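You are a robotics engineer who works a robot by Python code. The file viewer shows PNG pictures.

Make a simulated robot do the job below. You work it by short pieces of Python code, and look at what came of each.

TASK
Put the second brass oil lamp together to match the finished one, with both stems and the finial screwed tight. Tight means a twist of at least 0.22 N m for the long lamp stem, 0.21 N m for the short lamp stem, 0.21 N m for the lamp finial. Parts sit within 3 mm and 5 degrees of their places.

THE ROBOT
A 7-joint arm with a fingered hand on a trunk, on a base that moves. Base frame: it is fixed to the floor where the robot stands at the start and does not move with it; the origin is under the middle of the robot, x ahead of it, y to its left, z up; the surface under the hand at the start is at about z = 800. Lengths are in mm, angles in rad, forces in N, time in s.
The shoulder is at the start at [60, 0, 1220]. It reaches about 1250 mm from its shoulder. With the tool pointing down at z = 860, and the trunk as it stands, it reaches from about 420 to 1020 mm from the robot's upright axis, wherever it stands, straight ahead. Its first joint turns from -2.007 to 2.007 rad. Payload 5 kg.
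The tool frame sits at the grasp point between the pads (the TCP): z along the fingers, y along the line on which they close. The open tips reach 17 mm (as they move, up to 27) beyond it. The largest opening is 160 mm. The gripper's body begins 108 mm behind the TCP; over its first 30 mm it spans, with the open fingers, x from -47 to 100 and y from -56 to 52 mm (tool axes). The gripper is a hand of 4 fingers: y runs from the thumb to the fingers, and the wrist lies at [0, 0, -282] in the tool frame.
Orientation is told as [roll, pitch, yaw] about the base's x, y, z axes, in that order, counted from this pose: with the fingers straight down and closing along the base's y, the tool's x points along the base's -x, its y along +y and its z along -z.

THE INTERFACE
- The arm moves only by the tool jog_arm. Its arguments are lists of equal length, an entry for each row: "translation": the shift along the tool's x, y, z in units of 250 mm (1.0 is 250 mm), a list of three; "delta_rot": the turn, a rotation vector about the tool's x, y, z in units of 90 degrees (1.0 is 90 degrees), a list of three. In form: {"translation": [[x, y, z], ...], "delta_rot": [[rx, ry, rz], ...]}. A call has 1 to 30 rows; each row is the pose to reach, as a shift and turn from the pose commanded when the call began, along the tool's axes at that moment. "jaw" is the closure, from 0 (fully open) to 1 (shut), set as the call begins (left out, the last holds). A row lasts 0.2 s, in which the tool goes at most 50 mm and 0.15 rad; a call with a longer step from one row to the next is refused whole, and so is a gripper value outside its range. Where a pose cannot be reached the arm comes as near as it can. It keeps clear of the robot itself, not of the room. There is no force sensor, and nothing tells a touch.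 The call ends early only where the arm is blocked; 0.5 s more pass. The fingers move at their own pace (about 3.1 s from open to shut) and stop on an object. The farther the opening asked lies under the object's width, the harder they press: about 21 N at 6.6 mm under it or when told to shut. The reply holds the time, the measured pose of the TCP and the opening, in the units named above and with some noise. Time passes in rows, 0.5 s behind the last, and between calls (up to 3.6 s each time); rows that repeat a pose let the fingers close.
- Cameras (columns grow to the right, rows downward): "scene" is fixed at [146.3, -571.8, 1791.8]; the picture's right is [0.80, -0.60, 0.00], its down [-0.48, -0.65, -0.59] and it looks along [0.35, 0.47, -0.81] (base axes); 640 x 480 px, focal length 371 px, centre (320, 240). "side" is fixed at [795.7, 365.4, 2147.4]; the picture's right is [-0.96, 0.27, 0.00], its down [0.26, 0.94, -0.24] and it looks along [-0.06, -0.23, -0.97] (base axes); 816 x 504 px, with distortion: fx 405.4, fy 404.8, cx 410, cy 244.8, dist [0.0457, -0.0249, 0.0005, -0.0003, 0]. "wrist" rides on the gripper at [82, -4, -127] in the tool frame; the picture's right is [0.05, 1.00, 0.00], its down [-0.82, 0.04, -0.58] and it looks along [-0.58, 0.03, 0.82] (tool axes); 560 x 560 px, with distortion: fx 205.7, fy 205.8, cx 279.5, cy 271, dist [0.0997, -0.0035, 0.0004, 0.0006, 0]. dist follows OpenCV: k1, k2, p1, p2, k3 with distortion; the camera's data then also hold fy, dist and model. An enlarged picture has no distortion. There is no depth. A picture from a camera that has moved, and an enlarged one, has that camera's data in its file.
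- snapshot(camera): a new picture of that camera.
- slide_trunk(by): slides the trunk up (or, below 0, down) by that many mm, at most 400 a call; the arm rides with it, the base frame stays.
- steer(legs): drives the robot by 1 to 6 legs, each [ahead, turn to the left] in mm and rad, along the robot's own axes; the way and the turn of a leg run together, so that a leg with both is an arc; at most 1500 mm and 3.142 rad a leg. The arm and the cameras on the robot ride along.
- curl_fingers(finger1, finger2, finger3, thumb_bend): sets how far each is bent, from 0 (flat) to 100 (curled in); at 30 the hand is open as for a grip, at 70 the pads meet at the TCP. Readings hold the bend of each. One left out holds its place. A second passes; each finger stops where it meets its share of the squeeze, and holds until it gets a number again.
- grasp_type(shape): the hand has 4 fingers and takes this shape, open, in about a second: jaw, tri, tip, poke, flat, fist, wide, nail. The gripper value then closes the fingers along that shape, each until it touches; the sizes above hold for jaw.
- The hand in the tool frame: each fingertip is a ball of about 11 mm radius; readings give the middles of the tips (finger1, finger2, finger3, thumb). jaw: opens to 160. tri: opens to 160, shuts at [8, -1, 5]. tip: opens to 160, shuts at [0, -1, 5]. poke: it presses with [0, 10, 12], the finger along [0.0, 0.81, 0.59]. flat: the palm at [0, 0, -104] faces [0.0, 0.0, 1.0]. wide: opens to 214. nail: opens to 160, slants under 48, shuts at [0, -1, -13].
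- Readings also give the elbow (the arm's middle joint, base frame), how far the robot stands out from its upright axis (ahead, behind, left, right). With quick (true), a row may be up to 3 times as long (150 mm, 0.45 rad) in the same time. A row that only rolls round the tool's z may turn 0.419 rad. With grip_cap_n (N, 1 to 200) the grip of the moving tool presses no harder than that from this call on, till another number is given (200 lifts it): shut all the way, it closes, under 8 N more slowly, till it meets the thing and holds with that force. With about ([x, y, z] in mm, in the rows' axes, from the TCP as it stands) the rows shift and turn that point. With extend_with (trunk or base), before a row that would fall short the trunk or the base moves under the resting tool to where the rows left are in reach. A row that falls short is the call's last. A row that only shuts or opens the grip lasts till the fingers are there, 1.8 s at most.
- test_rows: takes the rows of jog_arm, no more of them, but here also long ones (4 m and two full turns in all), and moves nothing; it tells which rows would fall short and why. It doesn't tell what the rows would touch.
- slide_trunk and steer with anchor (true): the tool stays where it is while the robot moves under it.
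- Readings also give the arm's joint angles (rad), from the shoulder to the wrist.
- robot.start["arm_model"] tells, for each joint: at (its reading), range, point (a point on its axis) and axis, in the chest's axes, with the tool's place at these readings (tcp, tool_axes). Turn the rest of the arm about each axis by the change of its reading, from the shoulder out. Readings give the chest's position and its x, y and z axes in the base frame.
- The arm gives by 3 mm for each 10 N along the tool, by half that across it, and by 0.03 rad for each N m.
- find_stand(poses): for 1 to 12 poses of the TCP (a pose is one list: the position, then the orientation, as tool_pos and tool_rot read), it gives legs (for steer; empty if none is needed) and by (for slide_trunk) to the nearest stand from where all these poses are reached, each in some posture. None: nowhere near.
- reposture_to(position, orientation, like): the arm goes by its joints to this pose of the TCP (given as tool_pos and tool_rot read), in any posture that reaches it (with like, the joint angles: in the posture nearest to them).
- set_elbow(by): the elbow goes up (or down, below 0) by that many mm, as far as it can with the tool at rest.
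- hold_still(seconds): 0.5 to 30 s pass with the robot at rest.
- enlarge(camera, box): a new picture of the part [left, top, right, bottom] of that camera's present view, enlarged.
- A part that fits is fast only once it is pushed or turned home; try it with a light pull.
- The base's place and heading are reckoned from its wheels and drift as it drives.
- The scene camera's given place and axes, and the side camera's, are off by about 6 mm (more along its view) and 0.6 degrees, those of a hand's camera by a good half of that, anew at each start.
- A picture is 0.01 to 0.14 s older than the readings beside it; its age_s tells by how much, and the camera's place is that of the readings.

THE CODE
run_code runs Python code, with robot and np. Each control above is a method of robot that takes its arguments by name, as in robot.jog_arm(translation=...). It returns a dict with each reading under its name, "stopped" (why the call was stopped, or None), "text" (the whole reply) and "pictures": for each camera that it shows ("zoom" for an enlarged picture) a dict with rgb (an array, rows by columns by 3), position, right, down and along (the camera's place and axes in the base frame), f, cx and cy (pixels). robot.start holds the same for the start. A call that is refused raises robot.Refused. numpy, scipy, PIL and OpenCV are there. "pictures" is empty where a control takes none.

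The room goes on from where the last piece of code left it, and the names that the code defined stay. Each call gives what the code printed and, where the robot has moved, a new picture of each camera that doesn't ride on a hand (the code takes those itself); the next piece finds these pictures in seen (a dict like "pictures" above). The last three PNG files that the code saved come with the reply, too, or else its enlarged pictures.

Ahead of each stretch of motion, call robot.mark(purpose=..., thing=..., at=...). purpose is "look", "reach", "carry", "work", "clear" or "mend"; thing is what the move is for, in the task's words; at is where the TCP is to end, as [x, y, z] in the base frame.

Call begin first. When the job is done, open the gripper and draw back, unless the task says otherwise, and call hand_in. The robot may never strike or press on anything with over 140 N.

Request:
begin()

```text
The code runs in /workdir/runs/start0.
clock: 0.0
tool_pos: [433.7, 469.1, 1042.0]
tool_rot: [-0.001, 0.0, 0.0]
gripper_width: 160.1
shape: jaw
bend: [30.0, 30.0, 30.0, 30.0]
fingertips: [[30.0, 90.3, 6.8], [-0.1, 89.8, 7.8], [-30.4, 90.4, 6.4], [0.0, -92.4, 4.7]]
joint angles: [-0.641, 0.494, 0.319, 1.957, -0.227, 0.726, -0.475]
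elbow: [269.8, 174.4, 1641.1]
trunk travel left (down, up): [-575.0, 415.0]
robot x, y, heading: [-1.9, 0.9, -0.0]
stands out: [496.0, 310.0, 572.0, 350.0]
chest position: [0.9, 0.2, 1220.3]
chest axes: [[1.0, 0.0, -0.0001], [0.0, 1.0, -0.0002], [0.0001, 0.0002, 1.0]]
at 0 s; pictures: scene, side
```

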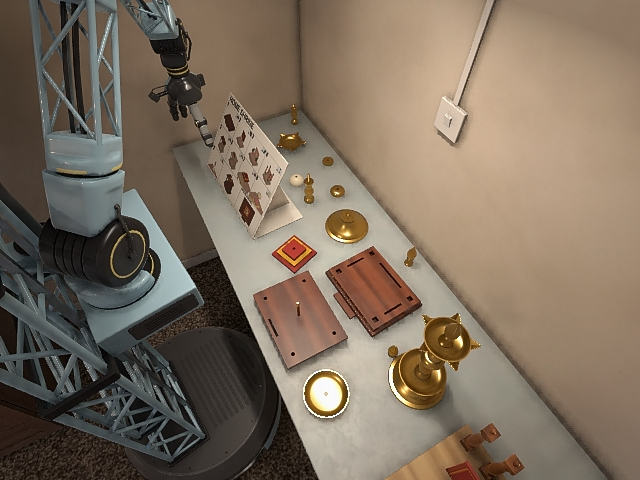

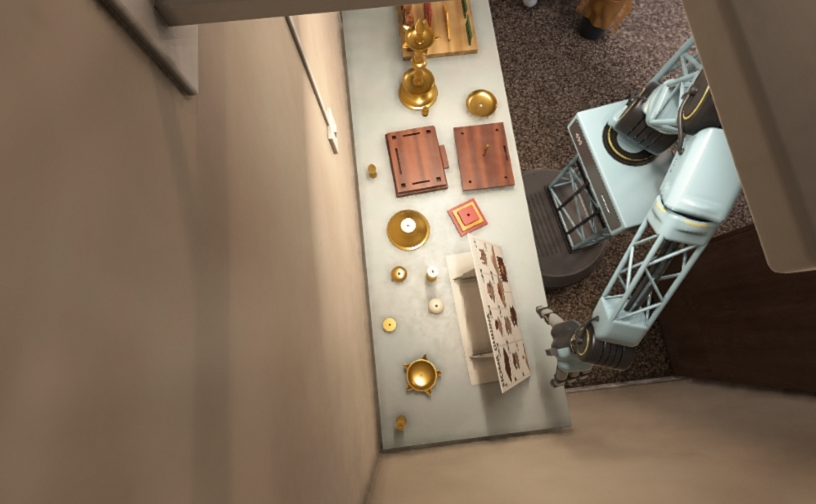

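```python
import json
print(robot.start.keys())
print(robot.start['arm_model'])
for k,v in robot.start['pictures'].items():
    print(k,{a:b for a,b in v.items() if a!='rgb'})
from PIL import Image
def save(p,name):
    Image.fromarray(np.asarray(p['rgb']).astype(np.uint8)).save(name)
r=robot.enlarge(camera='scene',box=[260,90,400,250]); print(r['text']); z1=r['pictures']['zoom']; save(z1,'a.png')
r=robot.enlarge(camera='scene',box=[370,290,500,420]); z2=r['pictures']['zoom']; save(z2,'b.png')
r=robot.enlarge(camera='side',box=[360,195,480,445]); z3=r['pictures']['zoom']; save(z3,'c.png')
print({a:b for a,b in z3.items() if a!='rgb'})
```

```text
dict_keys(['stopped', 'text', 'clock', 'tool_pos', 'tool_rot', 'gripper_width', 'shape', 'bend', 'fingertips', 'joint angles', 'elbow', 'trunk travel left (down, up)', 'robot x, y, heading', 'stands out', 'chest position', 'chest axes', 'pictures', 'arm_model'])
{'at': [-0.64088, 0.49323, 0.32009, 1.95721, -0.22654, 0.72536, -0.47508], 'range': [[-1.95477, 1.95477], [-0.31416, 2.70526], [-2.56563, 2.56563], [0.03491, 2.56563], [-2.86234, 2.86234], [-2.00713, 2.00713], [-3.00197, 3.00197]], 'point': [[59.9, -0.3, -99.9], [59.9, -0.3, 0.1], [116.7, 42.1, 132.0], [270.1, 173.4, 420.4], [337.9, 284.0, 338.1], [433.0, 468.9, 103.7], [433.0, 468.9, 33.7]], 'axis': [[0.0001, 0.0002, -1.0], [-0.598, 0.8015, 0.0002], [0.3794, 0.2829, 0.8809], [-0.7897, 0.595, 0.1491], [0.3035, 0.5902, -0.7481], [-0.8893, 0.4574, 0.0001], [0.0001, 0.0003, -1.0]], 'slides': [False, False, False, False, False, False, False], 'tcp': [433.0, 469.0, -178.1], 'tool_axes': [[-1.0, -0.0001, -0.0001], [-0.0001, 1.0, 0.0003], [0.0001, 0.0003, -1.0]]}
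scene {'position': array([ 146.3, -571.8, 1791.8]), 'right': array([ 0.8012, -0.5984,  0.    ]), 'down': array([-0.4837, -0.6476, -0.5887]), 'along': array([ 0.3523,  0.4717, -0.8083]), 'f': 371.0, 'cx': 320.0, 'cy': 240.0, 'age_s': 0.022}
wrist {'position': array([ 351.1,  464.4, 1169.1]), 'right': array([-0.0509,  0.9987, -0.0012]), 'down': array([0.8152, 0.0422, 0.5776]), 'along': array([ 0.577 ,  0.0284, -0.8163]), 'f': 205.7, 'cx': 279.5, 'cy': 271.0, 'fy': 205.8, 'dist': array([ 0.0997, -0.0035,  0.0004,  0.0006,  0.    ]), 'model': 'radial', 'age_s': 0.036}
side {'position': array([ 795.7,  365.4, 2147.4]), 'right': array([-0.9633,  0.2684,  0.    ]), 'down': array([ 0.2608,  0.936 , -0.2364]), 'along': array([-0.0635, -0.2278, -0.9716]), 'f': 405.4, 'cx': 410.0, 'cy': 244.8, 'fy': 404.8, 'dist': array([ 0.0457, -0.0249,  0.0005, -0.0003,  0.    ]), 'model': 'radial', 'age_s': 0.033}
3.00 times; it has an f, cx and cy of its own
{'position': array([ 795.7,  365.4, 2147.4]), 'right': array([-0.9633,  0.2684,  0.    ]), 'down': array([ 0.2608,  0.936 , -0.2364]), 'along': array([-0.0635, -0.2278, -0.9716]), 'f': 822.5, 'cx': 387.7, 'cy': 101.0, 'age_s': 0.033}
at 0 s; pictures: a.png, b.png, c.png
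```

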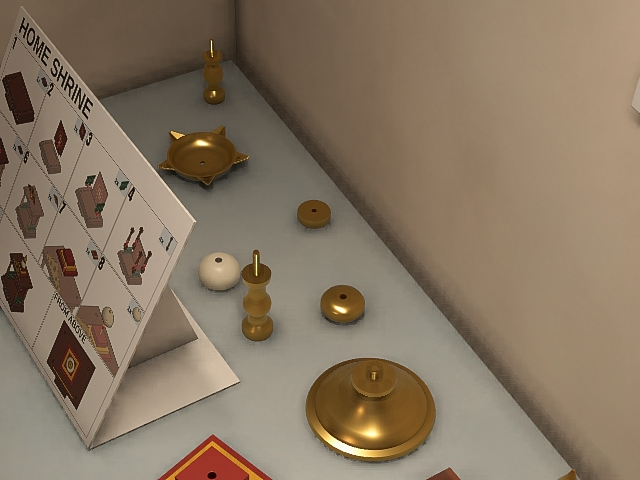

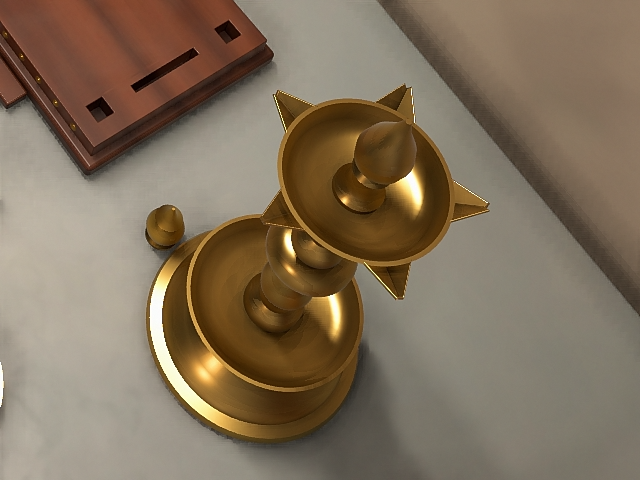

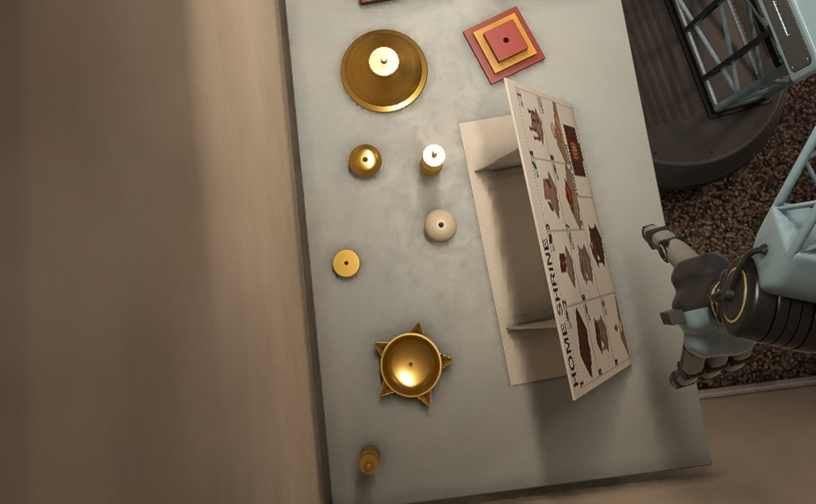

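```python
Z={}
def zoom(cam,box,name=None,up=1):
    r=robot.enlarge(camera=cam,box=box); p=r['pictures']['zoom']
    if name:
        im=Image.fromarray(np.asarray(p['rgb']).astype(np.uint8))
        if up!=1: im=im.resize((int(im.width*up),int(im.height*up)),Image.LANCZOS)
        im.save(name+'.png'); Z[name]=p
    print(name,r['text'],p['rgb'].shape,p['f'],p['cx'],p['cy'])
    return p
zoom('side',[380,10,460,120],'s_lamp',1.5)
zoom('scene',[370,320,480,410],'c_lamp',1.5)
zoom('side',[350,60,520,200],'s_mid',1.5)
```

```text
s_lamp 4.66 times; it has an f, cx and cy of its own (504, 816, 3) 1891.1 361.4 1084.3
c_lamp 5.33 times; it has an f, cx and cy of its own (480, 640, 3) 1978.7 -240.0 -426.7
s_mid 3.62 times; it has an f, cx and cy of its own (504, 816, 3) 1469.0 317.9 665.5
at 0 s; pictures: s_lamp.png, c_lamp.png, s_mid.png
```

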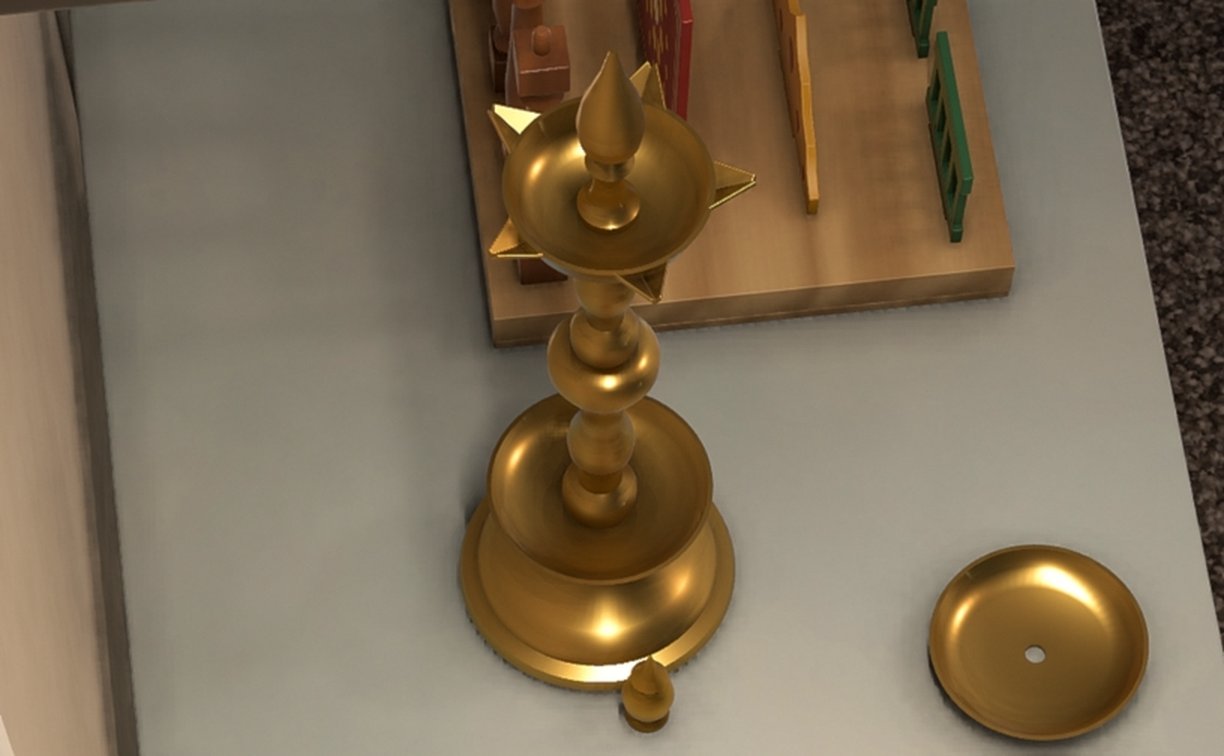

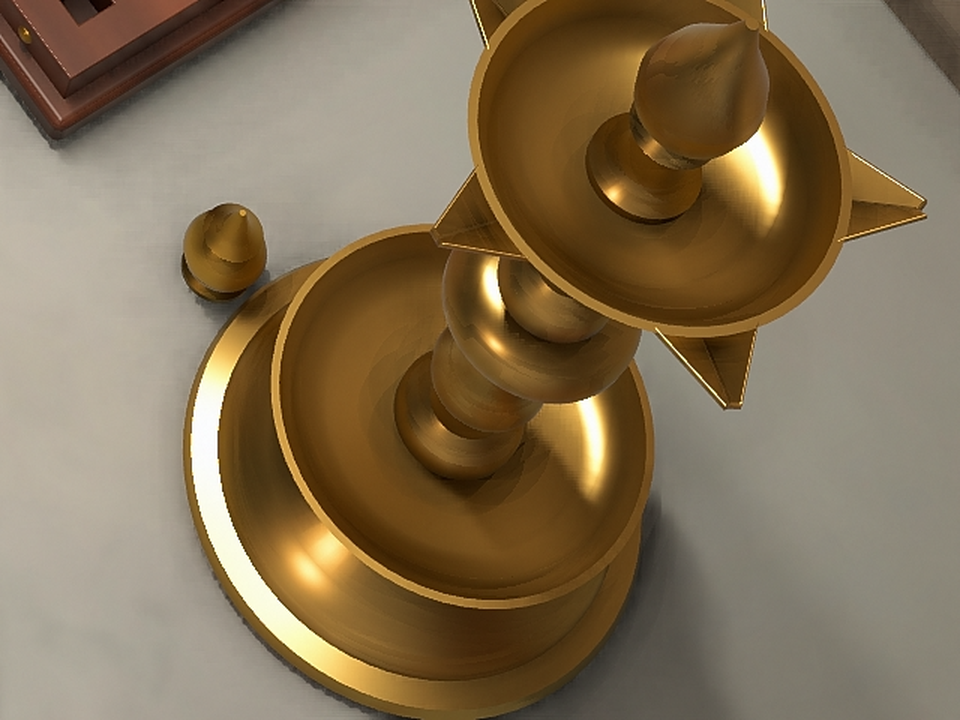

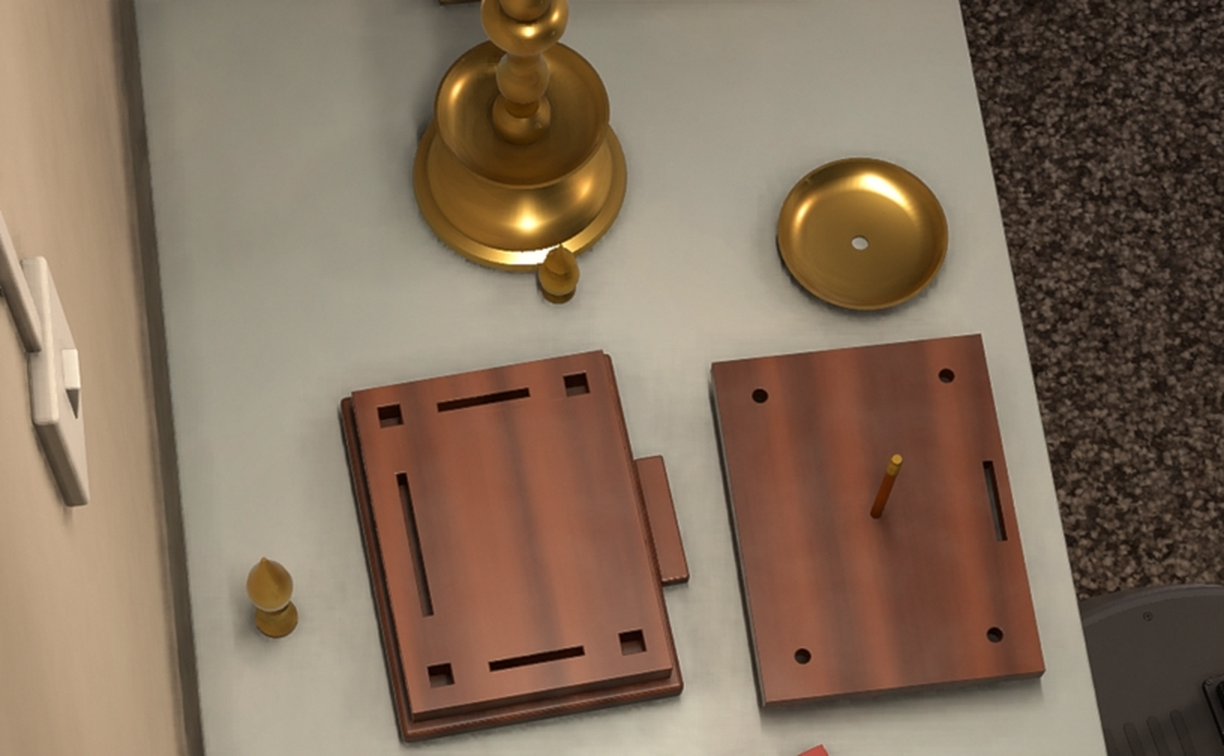

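```python
zoom('scene',[260,95,340,155],'c_far',1.5)
zoom('scene',[280,150,380,225],'c_mid',1.5)
zoom('scene',[320,200,430,282],'c_foot',1.5)
```

```text
c_far 8.00 times; it has an f, cx and cy of its own (480, 640, 3) 2968.1 480.0 1160.0
c_mid 6.40 times; it has an f, cx and cy of its own (480, 640, 3) 2374.5 256.0 576.0
c_foot 5.82 times; it has an f, cx and cy of its own (480, 640, 3) 2158.6 0.0 234.2
at 0 s; pictures: c_far.png, c_mid.png, c_foot.png
```

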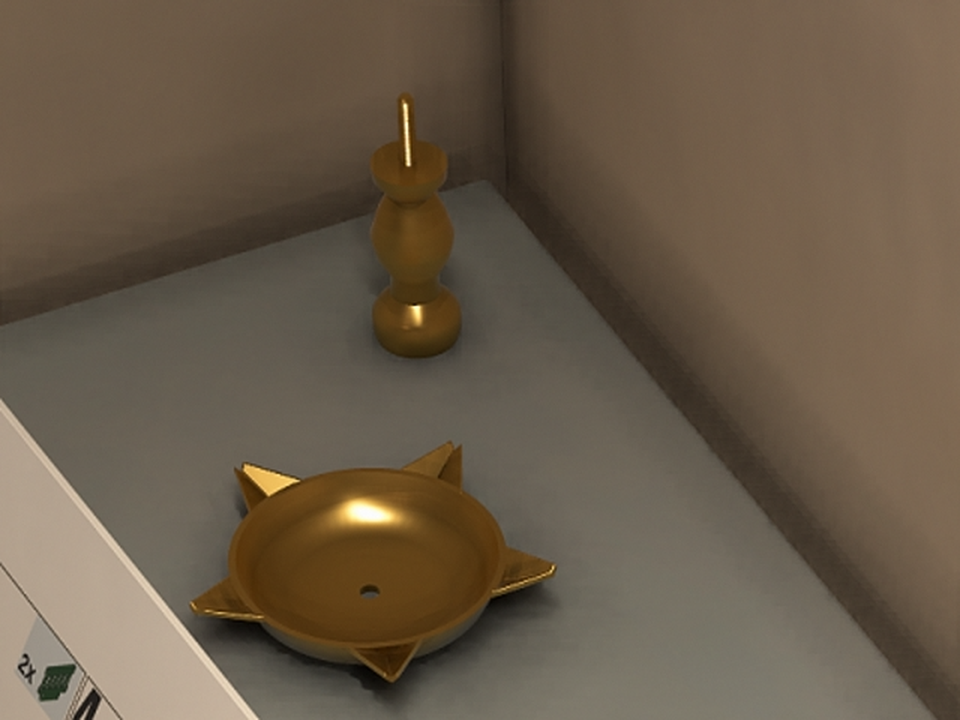

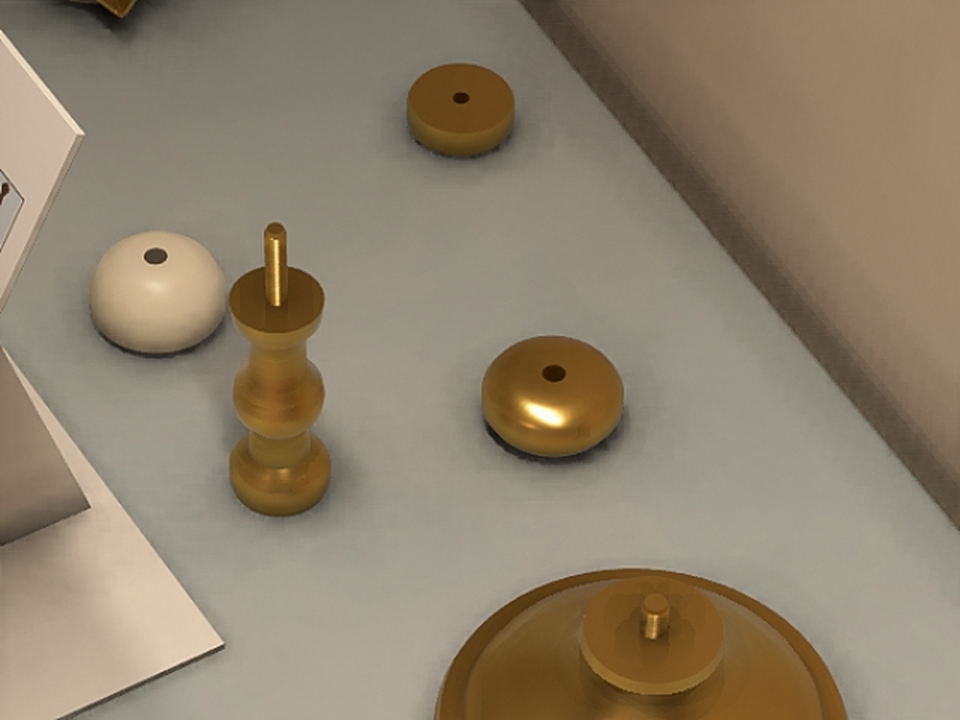

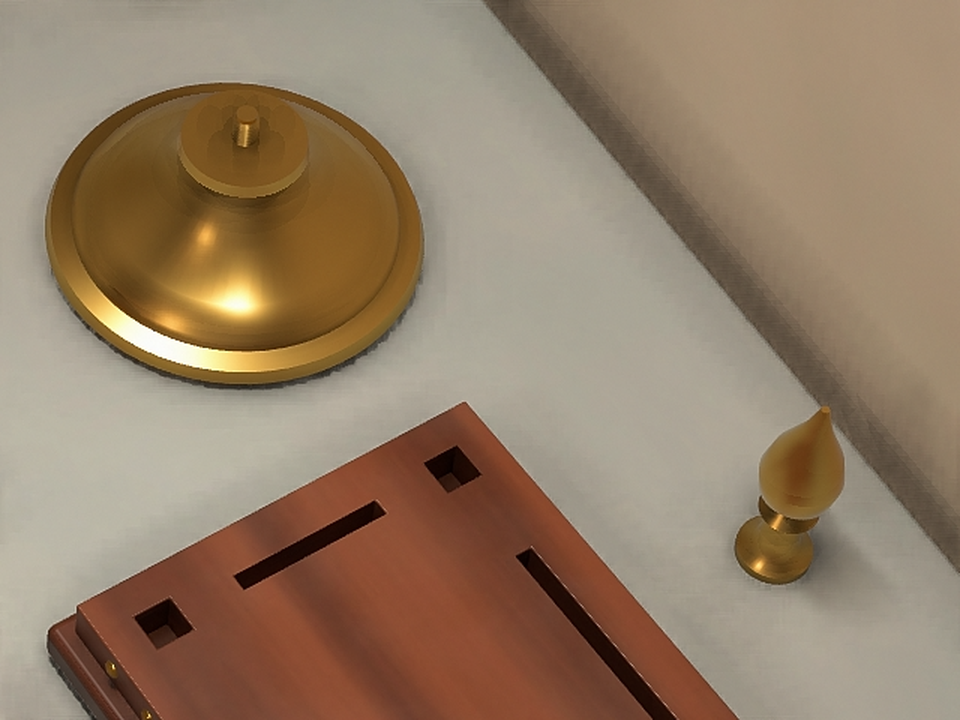

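```python
zoom('scene',[200,90,300,165],'card1',1.5)
zoom('scene',[200,160,300,240],'card2',1.5)
zoom('side',[465,230,535,400],'card3',1.5)
```

```text
card1 6.40 times; it has an f, cx and cy of its own (480, 640, 3) 2374.5 768.0 960.0
card2 6.00 times; it has an f, cx and cy of its own (480, 640, 3) 2226.1 740.0 480.0
card3 2.98 times; it has an f, cx and cy of its own (504, 816, 3) 1207.3 141.2 44.0
at 0 s; pictures: card1.png, card2.png, card3.png
```

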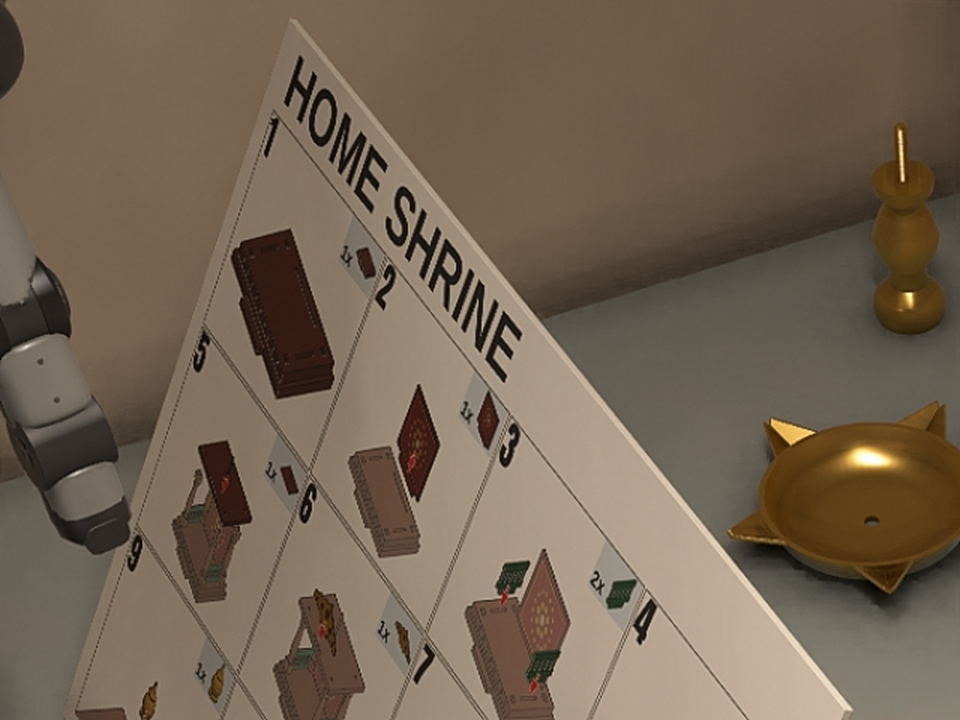

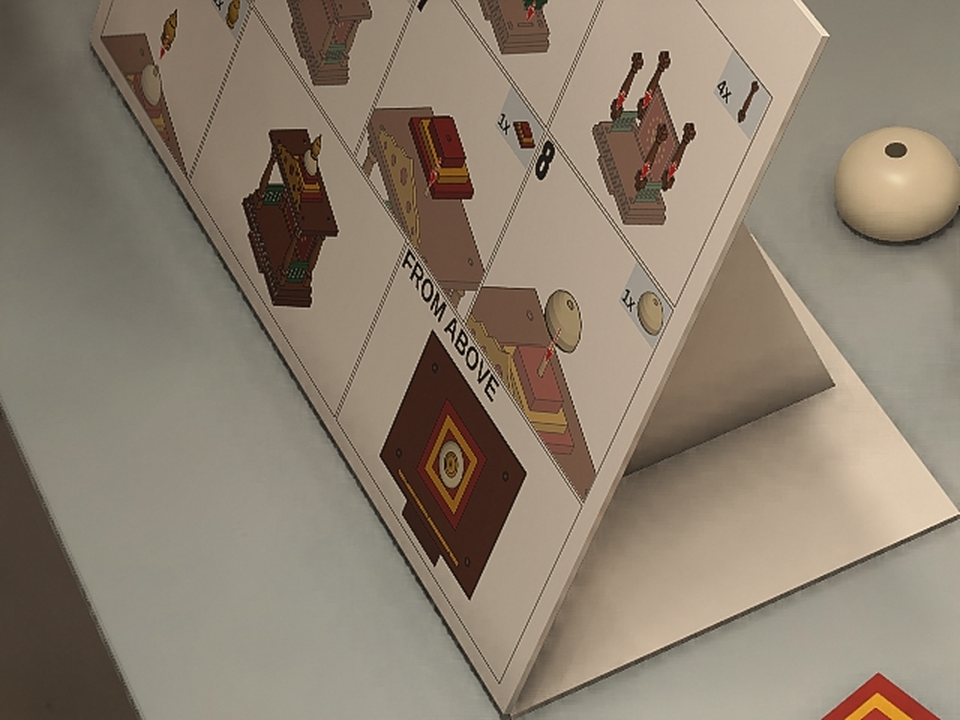

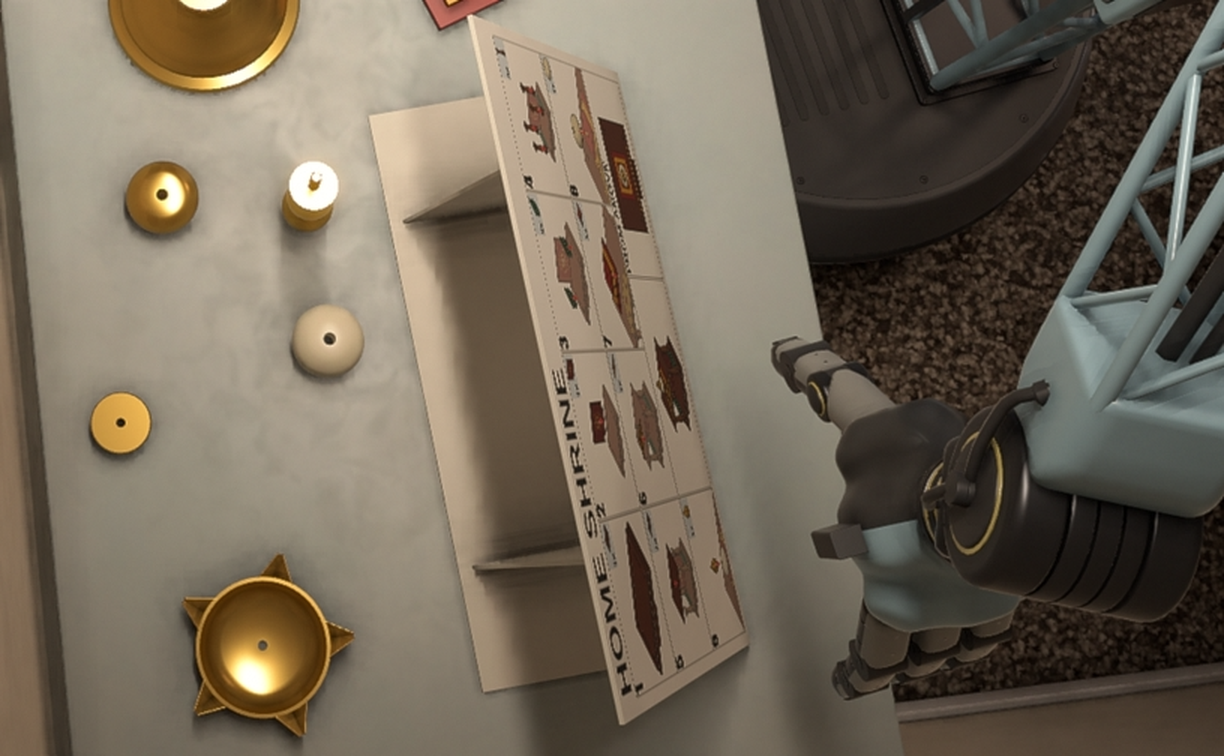

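```python
import cv2
def ray(p,u,v):
    f=p['f']; fy=p.get('fy',f)
    if 'dist' in p and p['dist'] is not None:
        K=np.array([[f,0,p['cx']],[0,fy,p['cy']],[0,0,1]])
        x,y=cv2.undistortPointsIter(np.array([[[u,v]]],float),K,np.array(p['dist'],float),None,None,(3,100,1e-10))[0,0]
    else:
        x=(u-p['cx'])/f; y=(v-p['cy'])/fy
    d=x*np.array(p['right'])+y*np.array(p['down'])+np.array(p['along'])
    return np.array(p['position'],float), d/np.linalg.norm(d)
def proj(p,P):
    P=np.atleast_2d(np.array(P,float))-np.array(p['position'])
    x=P@p['right']; y=P@p['down']; z=P@p['along']
    x=x/z;y=y/z
    if 'dist' in p and p['dist'] is not None:
        k1,k2,p1,p2,k3=p['dist']; r2=x*x+y*y; s=1+k1*r2+k2*r2*r2+k3*r2**3
        x,y=x*s+2*p1*x*y+p2*(r2+2*x*x), y*s+p1*(r2+2*y*y)+2*p2*x*y
    return np.stack([p['f']*x+p['cx'],p.get('fy',p['f'])*y+p['cy']],-1)
def tri(*rays):
    A=np.zeros((3,3));b=np.zeros(3)
    for o,d in rays:
        M=np.eye(3)-np.outer(d,d);A+=M;b+=M@o
    X=np.linalg.solve(A,b)
    return X,[float(np.linalg.norm(np.cross(X-o,d))) for o,d in rays]
def onz(p,u,v,z):
    o,d=ray(p,u,v); return o+d*(z-o[2])/d[2]
np.set_printoptions(precision=2,suppress=True)
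def R(n,u,v,s=1.5): return ray(Z[n],u/s,v/s)
zoom('side',[375,200,511,284],'s_a',1.5)
zoom('side',[350,280,486,364],'s_b',1.5)
zoom('side',[350,355,486,439],'s_c',1.5)
print('ref tip',tri(R('c_lamp',751,23),R('s_lamp',611,53)))
print('small finial tip',tri(R('c_lamp',242,212),R('s_lamp',650,657)))
print('finial tip',tri(R('c_foot',825,409),R('s_mid',264,558)))
```

```text
s_a 5.99 times; it has an f, cx and cy of its own (504, 816, 3) 2427.5 211.2 268.5
s_b 6.01 times; it has an f, cx and cy of its own (504, 816, 3) 2435.9 359.9 -211.1
s_c 6.03 times; it has an f, cx and cy of its own (504, 816, 3) 2444.7 359.8 -660.3
ref tip (array([ 519.35, -504.69, 1154.9 ]), [4.712194181478081, 4.712194181478004])
small finial tip (array([ 515.01, -415.85,  845.82]), [5.650637720060394, 5.650637720060239])
finial tip (array([ 760.32, -233.19,  882.53]), [6.100452425398835, 6.100452425398837])
at 0 s; pictures: s_a.png, s_b.png, s_c.png
```

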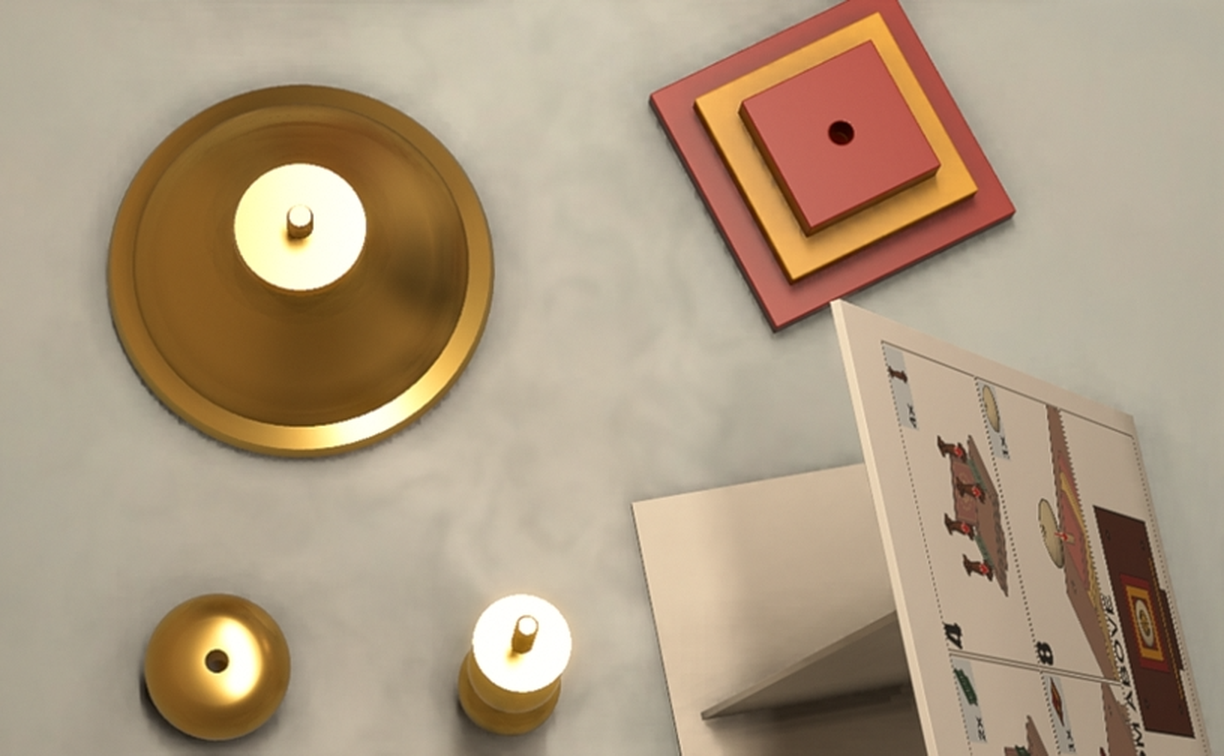

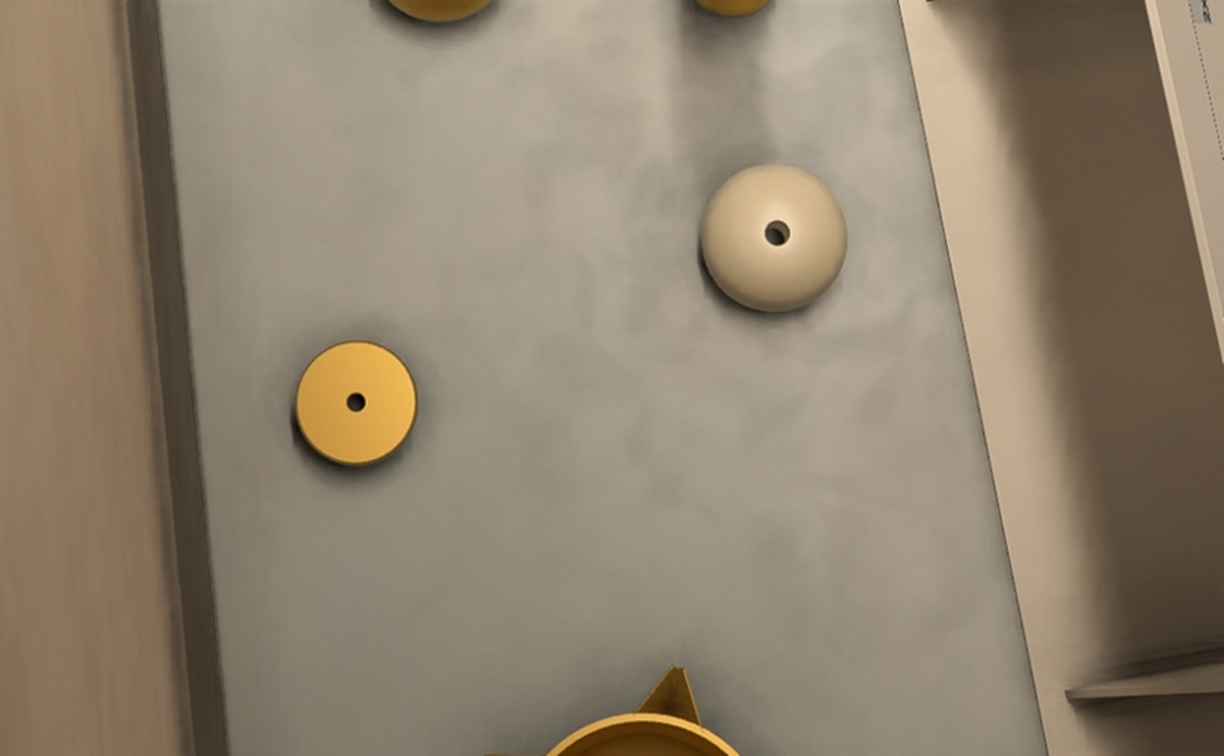

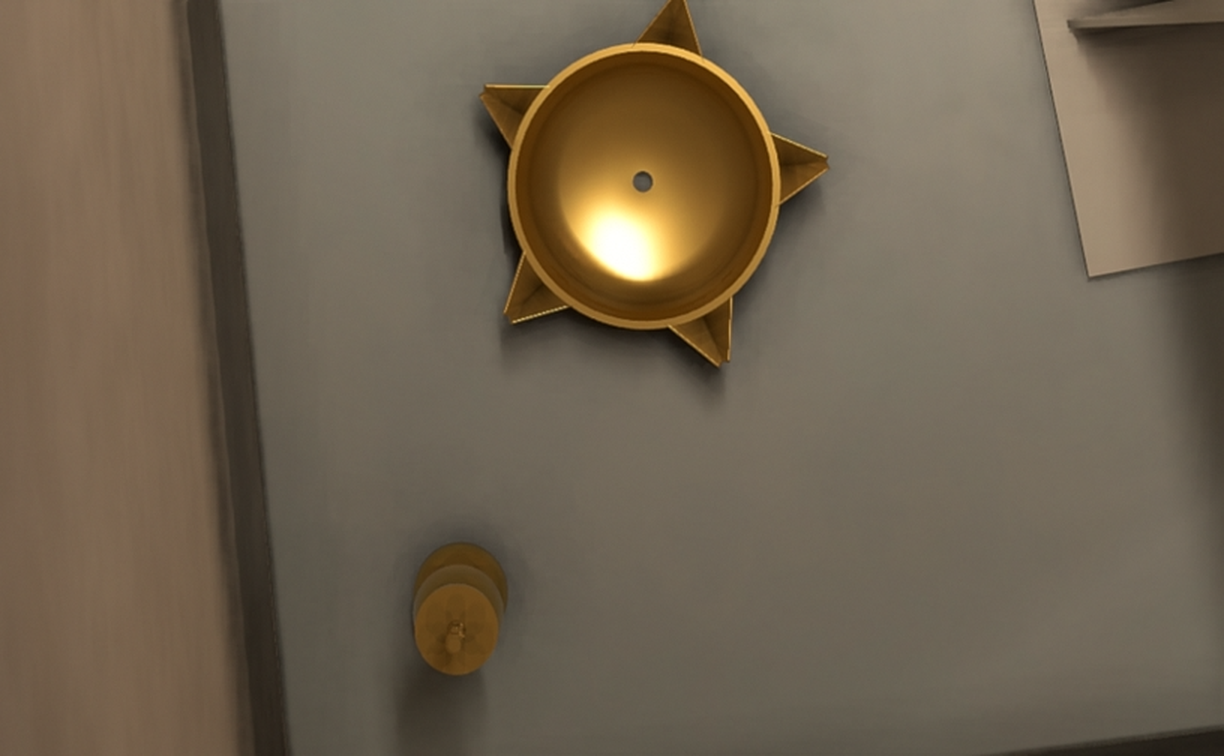

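```python
def snap(cam,name,up=1):
    r=robot.snapshot(camera=cam); p=r['pictures'][cam]
    im=Image.fromarray(np.asarray(p['rgb']).astype(np.uint8))
    if up!=1: im=im.resize((int(im.width*up),int(im.height*up)),Image.LANCZOS)
    im.save(name+'.png'); Z[name]=p
    return p
snap('wrist','w0',2)
zoom('scene',[250,262,357,342],'c_d',1.5)
zoom('scene',[270,340,377,420],'c_e',1.5)
```

```text
c_d 5.98 times; it has an f, cx and cy of its own (480, 640, 3) 2219.1 418.7 -130.8
c_e 5.98 times; it has an f, cx and cy of its own (480, 640, 3) 2219.1 299.1 -597.4
at 0 s; pictures: w0.png, c_d.png, c_e.png
```

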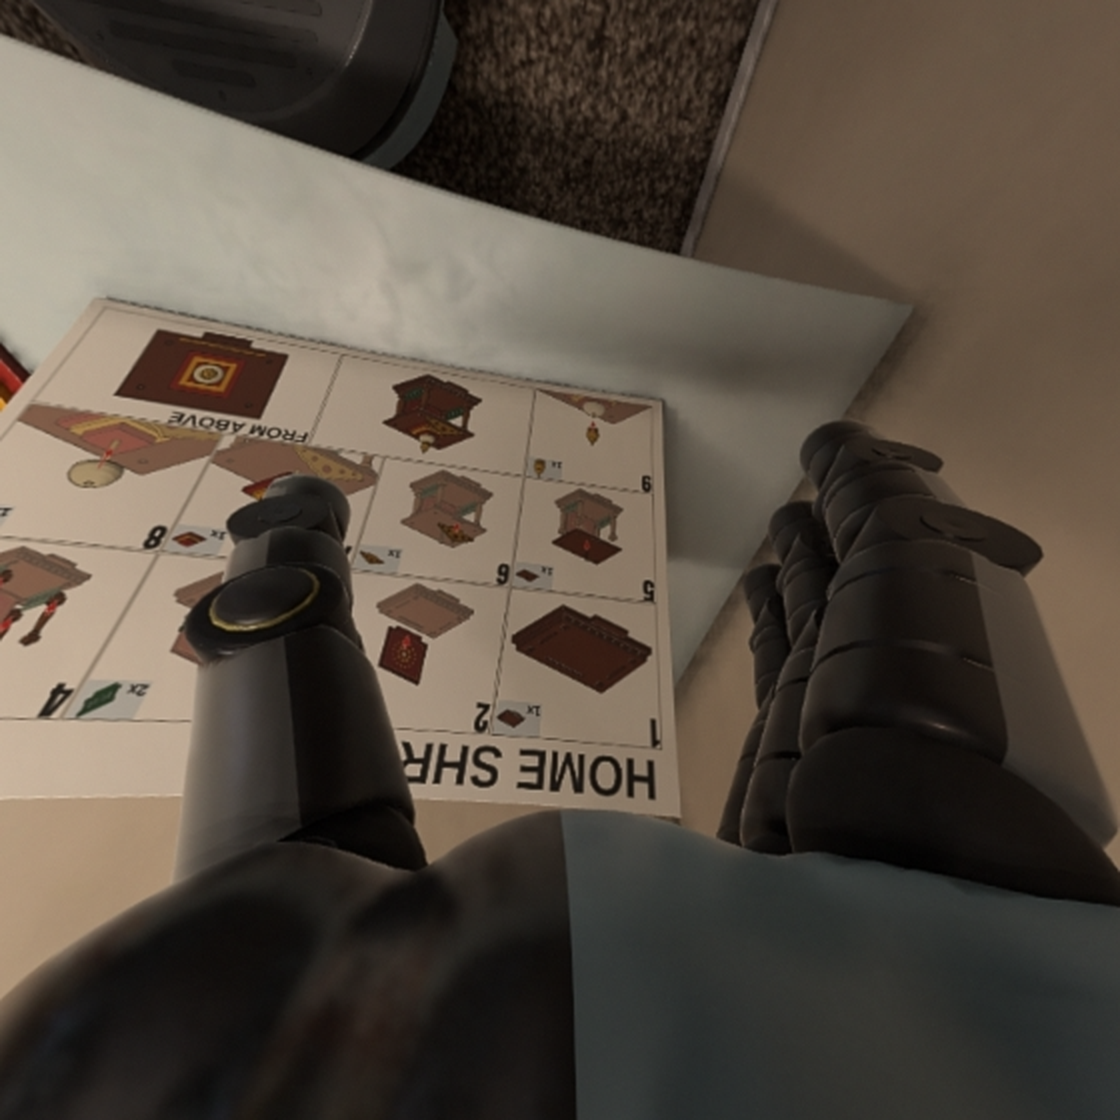

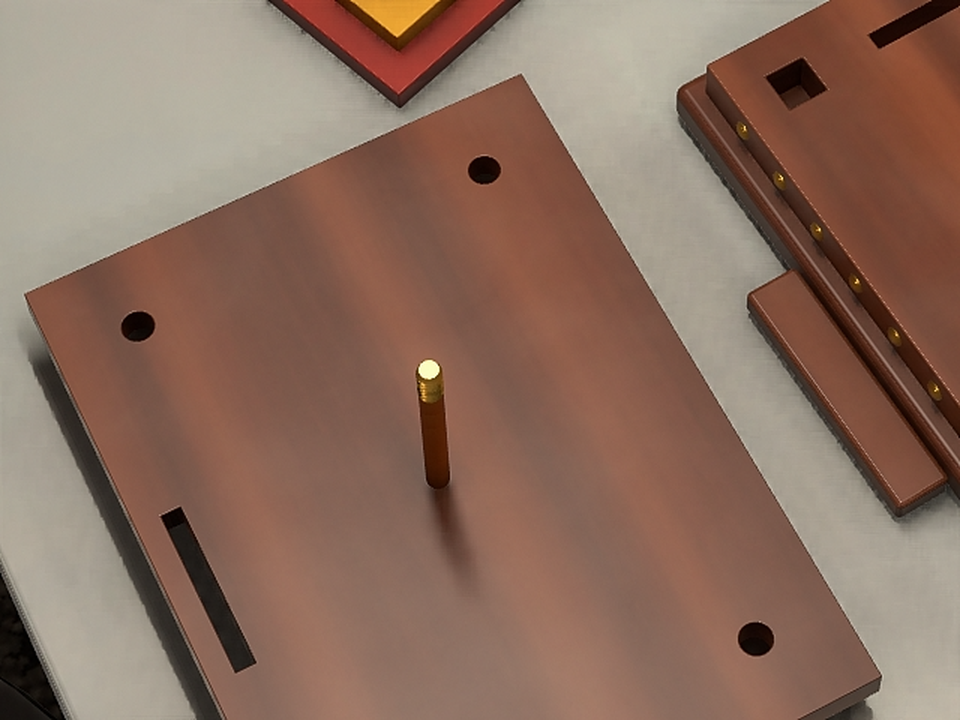

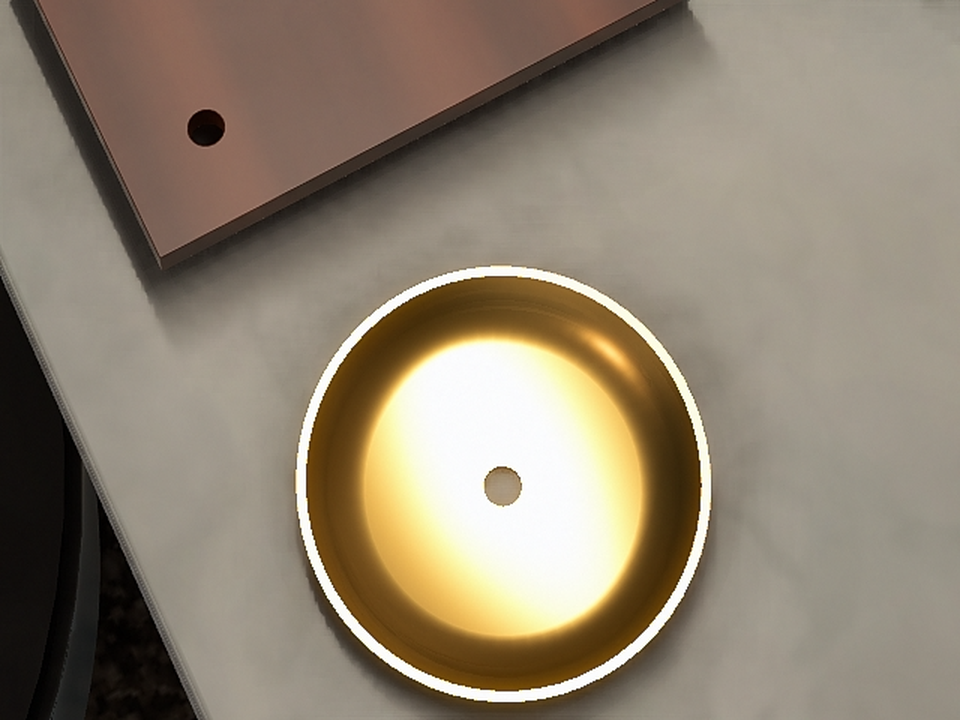

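```python
from scipy.optimize import least_squares
from scipy.spatial.transform import Rotation as Rot
SC={'w0':2}
def camof(n):
    return 'wrist' if n.startswith('w') else ('side' if (n.startswith('s_') or n=='card3') else 'scene')
OBS={
 'reftip':[('c_lamp',751,23),('s_lamp',611,53)],
 'smalltip':[('c_lamp',242,212),('s_lamp',650,657)],
 'fintip':[('c_foot',825,409),('s_mid',264,558)],
 'h1':[('c_d',484,170),('s_mid',803,656)],
 'h2':[('c_d',138,326),('s_mid',995,635)],
 'h3':[('c_d',756,639),('s_mid',760,396)],
 'h4':[('c_e',206,127),('s_mid',947,376)],
 'rod':[('c_d',429,369),('s_mid',897,459)],
 'dish':[('c_e',503,486),('s_lamp',1035,654)],
 'stud0':[('c_mid',656,603),('s_a',301,216)],
 'ball':[('c_mid',554,373),('s_a',217,661)],
 'studA':[('c_mid',275,228),('s_a',527,626)],
 'white':[('c_mid',156,256),('s_b',777,233)],
 'ring':[('c_mid',461,98),('s_b',356,402)],
 'star':[('c_far',369,591),('s_c',643,181)],
 'studB':[('c_far',404,97),('s_c',454,644)],
 'cardTN':[('card2',825,36),('s_a',836,301)],
 'cardTF':[('card1',292,19),('card3',621,722),('w0',679,816)],
 'cardBF':[('card2',91,42),('card3',747,645),('w0',662,400)],
 'cardBN':[('card2',505,712),('s_a',1133,414),('w0',97,298)],
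 'cardbase':[('c_mid',224,646),('s_a',633,503)],
}
CAL={'scene':np.zeros(6),'side':np.zeros(6),'wrist':np.zeros(6)}
def corr(p,c):
    # c: shift in camera axes (mm), rot in camera axes (deg)
    M=np.stack([p['right'],p['down'],p['along']],1).astype(float)
    U,_,Vt=np.linalg.svd(M); M=U@Vt
    q=dict(p); q['position']=np.array(p['position'])+M@c[:3]
    M2=M@Rot.from_rotvec(np.radians(c[3:])).as_matrix()
    q['right'],q['down'],q['along']=M2.T
    return q
def P(n): return corr(Z[n],CAL[camof(n)])
def px(n,u,v):
    s=SC.get(n,1.5); return (u+0.5)/s-0.5+0.5,(v+0.5)/s-0.5+0.5
def R(n,u,v): return ray(P(n),*px(n,u,v))
names=list(OBS)
X0=np.array([tri(*[R(*o) for o in OBS[k]])[0] for k in names])
def res(x):
    c={'scene':x[:6],'side':x[6:12],'wrist':x[12:18]}; X=x[18:].reshape(-1,3); out=[]
    for k,Xi in zip(names,X):
        for n,u,v in OBS[k]:
            e=proj(corr(Z[n],c[camof(n)]),Xi)[0]-np.array(px(n,u,v))
            out+=list(e/(1.0))
    out+=list(x[:6]/[4,4,7,.4,.4,.4])+list(x[6:12]/[4,4,7,.4,.4,.4])+list(x[12:18]/[2,2,3,.25,.25,.25])
    D=dict(zip(names,X)); zs=np.array([D[k][2] for k in ['h1','h2','h3','h4']]); out+=list((zs-zs.mean())/0.3)
    out+=[(D['cardTN'][2]-D['cardTF'][2])/0.7,(D['cardBN'][2]-D['cardBF'][2])/0.7,(D['dish'][2]-D['star'][2])/1.5,(D['cardbase'][2]-802)/2]
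    return np.array(out)
s=least_squares(res,np.r_[np.zeros(18),X0.ravel()])
CAL={'scene':s.x[:6],'side':s.x[6:12],'wrist':s.x[12:18]}; print(CAL,s.cost)
PT=dict(zip(names,s.x[18:].reshape(-1,3)))
for k in names: print(k,PT[k],np.round(tri(*[R(*o) for o in OBS[k]])[1],2))
```

```text
{'scene': array([ 1.99, -2.53,  0.25,  0.24,  0.31, -0.14]), 'side': array([-0.22, -0.03,  3.73, -0.08,  0.05, -0.03]), 'wrist': array([ 0.01, -0.17, -2.36,  0.04, -0.08,  0.14])} 7.7694442407951625
reftip [ 523.65 -501.91 1157.04] [0.03 0.03]
smalltip [ 520.09 -412.97  849.91] [0.19 0.19]
fintip [ 764.15 -230.91  888.7 ] [0.13 0.13]
h1 [ 448.76 -101.08  830.81] [0. 0.]
h2 [326.26 -81.74 830.82] [0.07 0.07]
h3 [ 420.52 -283.18  830.76] [0.03 0.03]
h4 [ 297.93 -263.75  830.8 ] [0.01 0.01]
rod [ 373.66 -182.69  905.5 ] [0.02 0.02]
dish [ 311.91 -389.62  801.05] [0.21 0.21]
stud0 [698.79  -0.2  872.48] [0.17 0.17]
ball [770.   141.29 822.64] [0. 0.]
studA [667.84 175.69 928.27] [0. 0.]
white [681.56 275.97 829.19] [0.01 0.01]
ring [842.19 292.06 812.31] [0.05 0.05]
star [785.42 467.85 801.96] [0.01 0.01]
studB [882.04 579.22 894.23] [0.1 0.1]
cardTN [ 562.46  125.04 1064.79] [0.22 0.22]
cardTF [ 604.27  542.27 1065.12] [0.24 0.24 0.2 ]
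cardBF [454.57 558.66 804.94] [0.48 0.53 0.68]
cardBN [412.08 140.49 805.79] [0.12 0.52 0.45]
cardbase [602.85 121.42 801.18] [0.14 0.14]
at 0 s; pictures: none, as the robot has not moved
```

```python
from PIL import ImageDraw
def zonaxis(n,u,v,xy):
    o,d=R(n,u,v)
    # closest point on vertical axis
    t=-(np.dot(o[:2]-xy,d[:2]))/np.dot(d[:2],d[:2]); X=o+t*d
    return round(X[2],1), round(float(np.linalg.norm(X[:2]-xy)),1)
def fitcircle(obs,x0,fix=None):
    # obs: list of (name,u,v); circle horizontal; params cx,cy,z,r
    rays=[R(*o) for o in obs]
    def f(x):
        c=x if fix is None else np.r_[fix,x]
        return [np.linalg.norm((o+d*(c[2]-o[2])/d[2])[:2]-c[:2])-c[3] for o,d in rays]
    s=least_squares(f,x0 if fix is None else x0[2:]); return (s.x if fix is None else np.r_[fix,s.x]),np.abs(s.fun).max()
print('foot top',zonaxis('c_mid',652,632,PT['stud0'][:2]))
print('foot top',fitcircle([('s_a',235,228),('s_a',366,228),('s_a',300,164),('s_a',300,290),('c_mid',582,632),('c_mid',722,632),('c_mid',652,684)],[698,0,856,24]))
print('foot base',fitcircle([('s_a',109,270),('s_a',493,270),('s_a',300,85),('c_foot',46,225),('c_foot',424,238),('c_foot',232,83)],[698,0,806,70]))
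print('A top',fitcircle([('s_a',473,643),('s_a',571,643),('s_a',522,595),('s_a',522,691),('c_mid',230,299),('c_mid',325,299),('c_mid',277,333)],[667,175,895,17]))
print('B top',fitcircle([('s_c',415,629),('s_c',498,629),('s_c',457,585),('s_c',457,674),('c_far',370,163),('c_far',447,163),('c_far',408,186)],[882,579,870,17]))
print('ring top',fitcircle([('s_b',297,402),('s_b',415,402),('s_b',356,342),('s_b',356,462),('c_mid',408,98),('c_mid',514,98),('c_mid',461,64),('c_mid',461,133)],[842,292,812,20]))
print('dish rim',fitcircle([('c_e',296,484),('c_e',712,484),('c_e',503,265),('c_e',503,703),('s_lamp',931,642),('s_lamp',1149,642),('s_lamp',1038,545),('s_lamp',1040,739)],[311,-389,815,50]))
print('star rim',fitcircle([('s_c',509,186),('s_c',780,186),('s_c',645,43),('s_c',645,329),('c_far',229,555),('c_far',508,555),('c_far',368,468),('c_far',370,648)],[785,467,820,50]))
print('ref dish rim',fitcircle([('c_lamp',272,385),('c_lamp',654,440),('c_lamp',495,608),('c_lamp',420,225),('s_lamp',487,487),('s_lamp',713,487),('s_lamp',600,585)],[523,-501,880,50]))
print('ref star rim',fitcircle([('c_lamp',468,115),('c_lamp',852,195),('c_lamp',700,336),('s_lamp',502,187),('s_lamp',716,187),('s_lamp',609,277)],[523,-501,1080,50]))
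print('ref base',fitcircle([('c_lamp',183,450),('c_lamp',300,685),('s_lamp',460,570),('s_lamp',735,570)],[523,-501,806,70],fix=PT['reftip'][:2]))
for nm,u,v in [('ball',604,358),('Abulb',601,441),('Abase',599,492),('Bbase',604,338),('Bbulb',605,290),('finbase',608,204),('finbulb',611,125)]:
    print(nm,zonaxis('s_lamp',u,v,PT['reftip'][:2]))
print('loose A', [zonaxis('c_mid',u,v,PT['studA'][:2]) for u,v in [(280,472),(279,394)]])
print('loose B', [zonaxis('c_far',u,v,PT['studB'][:2]) for u,v in [(417,318),(412,236)]])
print('loose ball', zonaxis('c_mid',553,396,PT['ball'][:2]))
```

```text
foot top (np.float64(857.2), 0.2)
foot top (array([698.7 ,  -0.09, 858.48,  24.05]), np.float64(0.2468540745119192))
foot base (array([699.05,   0.44, 804.92,  73.45]), np.float64(0.2360283815838926))
A top (array([667.78, 175.53, 894.34,  16.91]), np.float64(0.3100736467967202))
B top (array([882.16, 579.52, 868.19,  13.4 ]), np.float64(0.20969874649441422))
ring top (array([842.16, 291.99, 812.26,  21.09]), np.float64(0.4920515721769725))
dish rim (array([ 311.7 , -389.69,  812.52,   57.93]), np.float64(0.5311931978307385))
star rim (array([785.66, 467.74, 816.69,  47.02]), np.float64(0.5678932847363853))
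ref dish rim (array([ 522.34, -501.87,  871.68,   57.78]), np.float64(0.14187216140523162))
ref star rim (array([ 523.02, -501.89, 1082.44,   46.99]), np.float64(0.42243147719671015))
ref base (array([ 523.65, -501.91,  788.72,   74.47]), np.float64(1.9680829227244203))
ball (np.float64(968.9), 1.3)
Abulb (np.float64(907.0), 1.2)
Abase (np.float64(866.2), 1.0)
Bbase (np.float64(983.0), 1.0)
Bbulb (np.float64(1015.7), 0.7)
finbase (np.float64(1070.7), 0.8)
finbulb (np.float64(1117.4), 0.9)
loose A [(np.float64(804.0), 0.5), (np.float64(845.9), 0.1)]
loose B [(np.float64(804.9), 0.0), (np.float64(839.0), 0.1)]
loose ball (np.float64(810.2), 0.2)
at 0 s; pictures: none, as the robot has not moved
```

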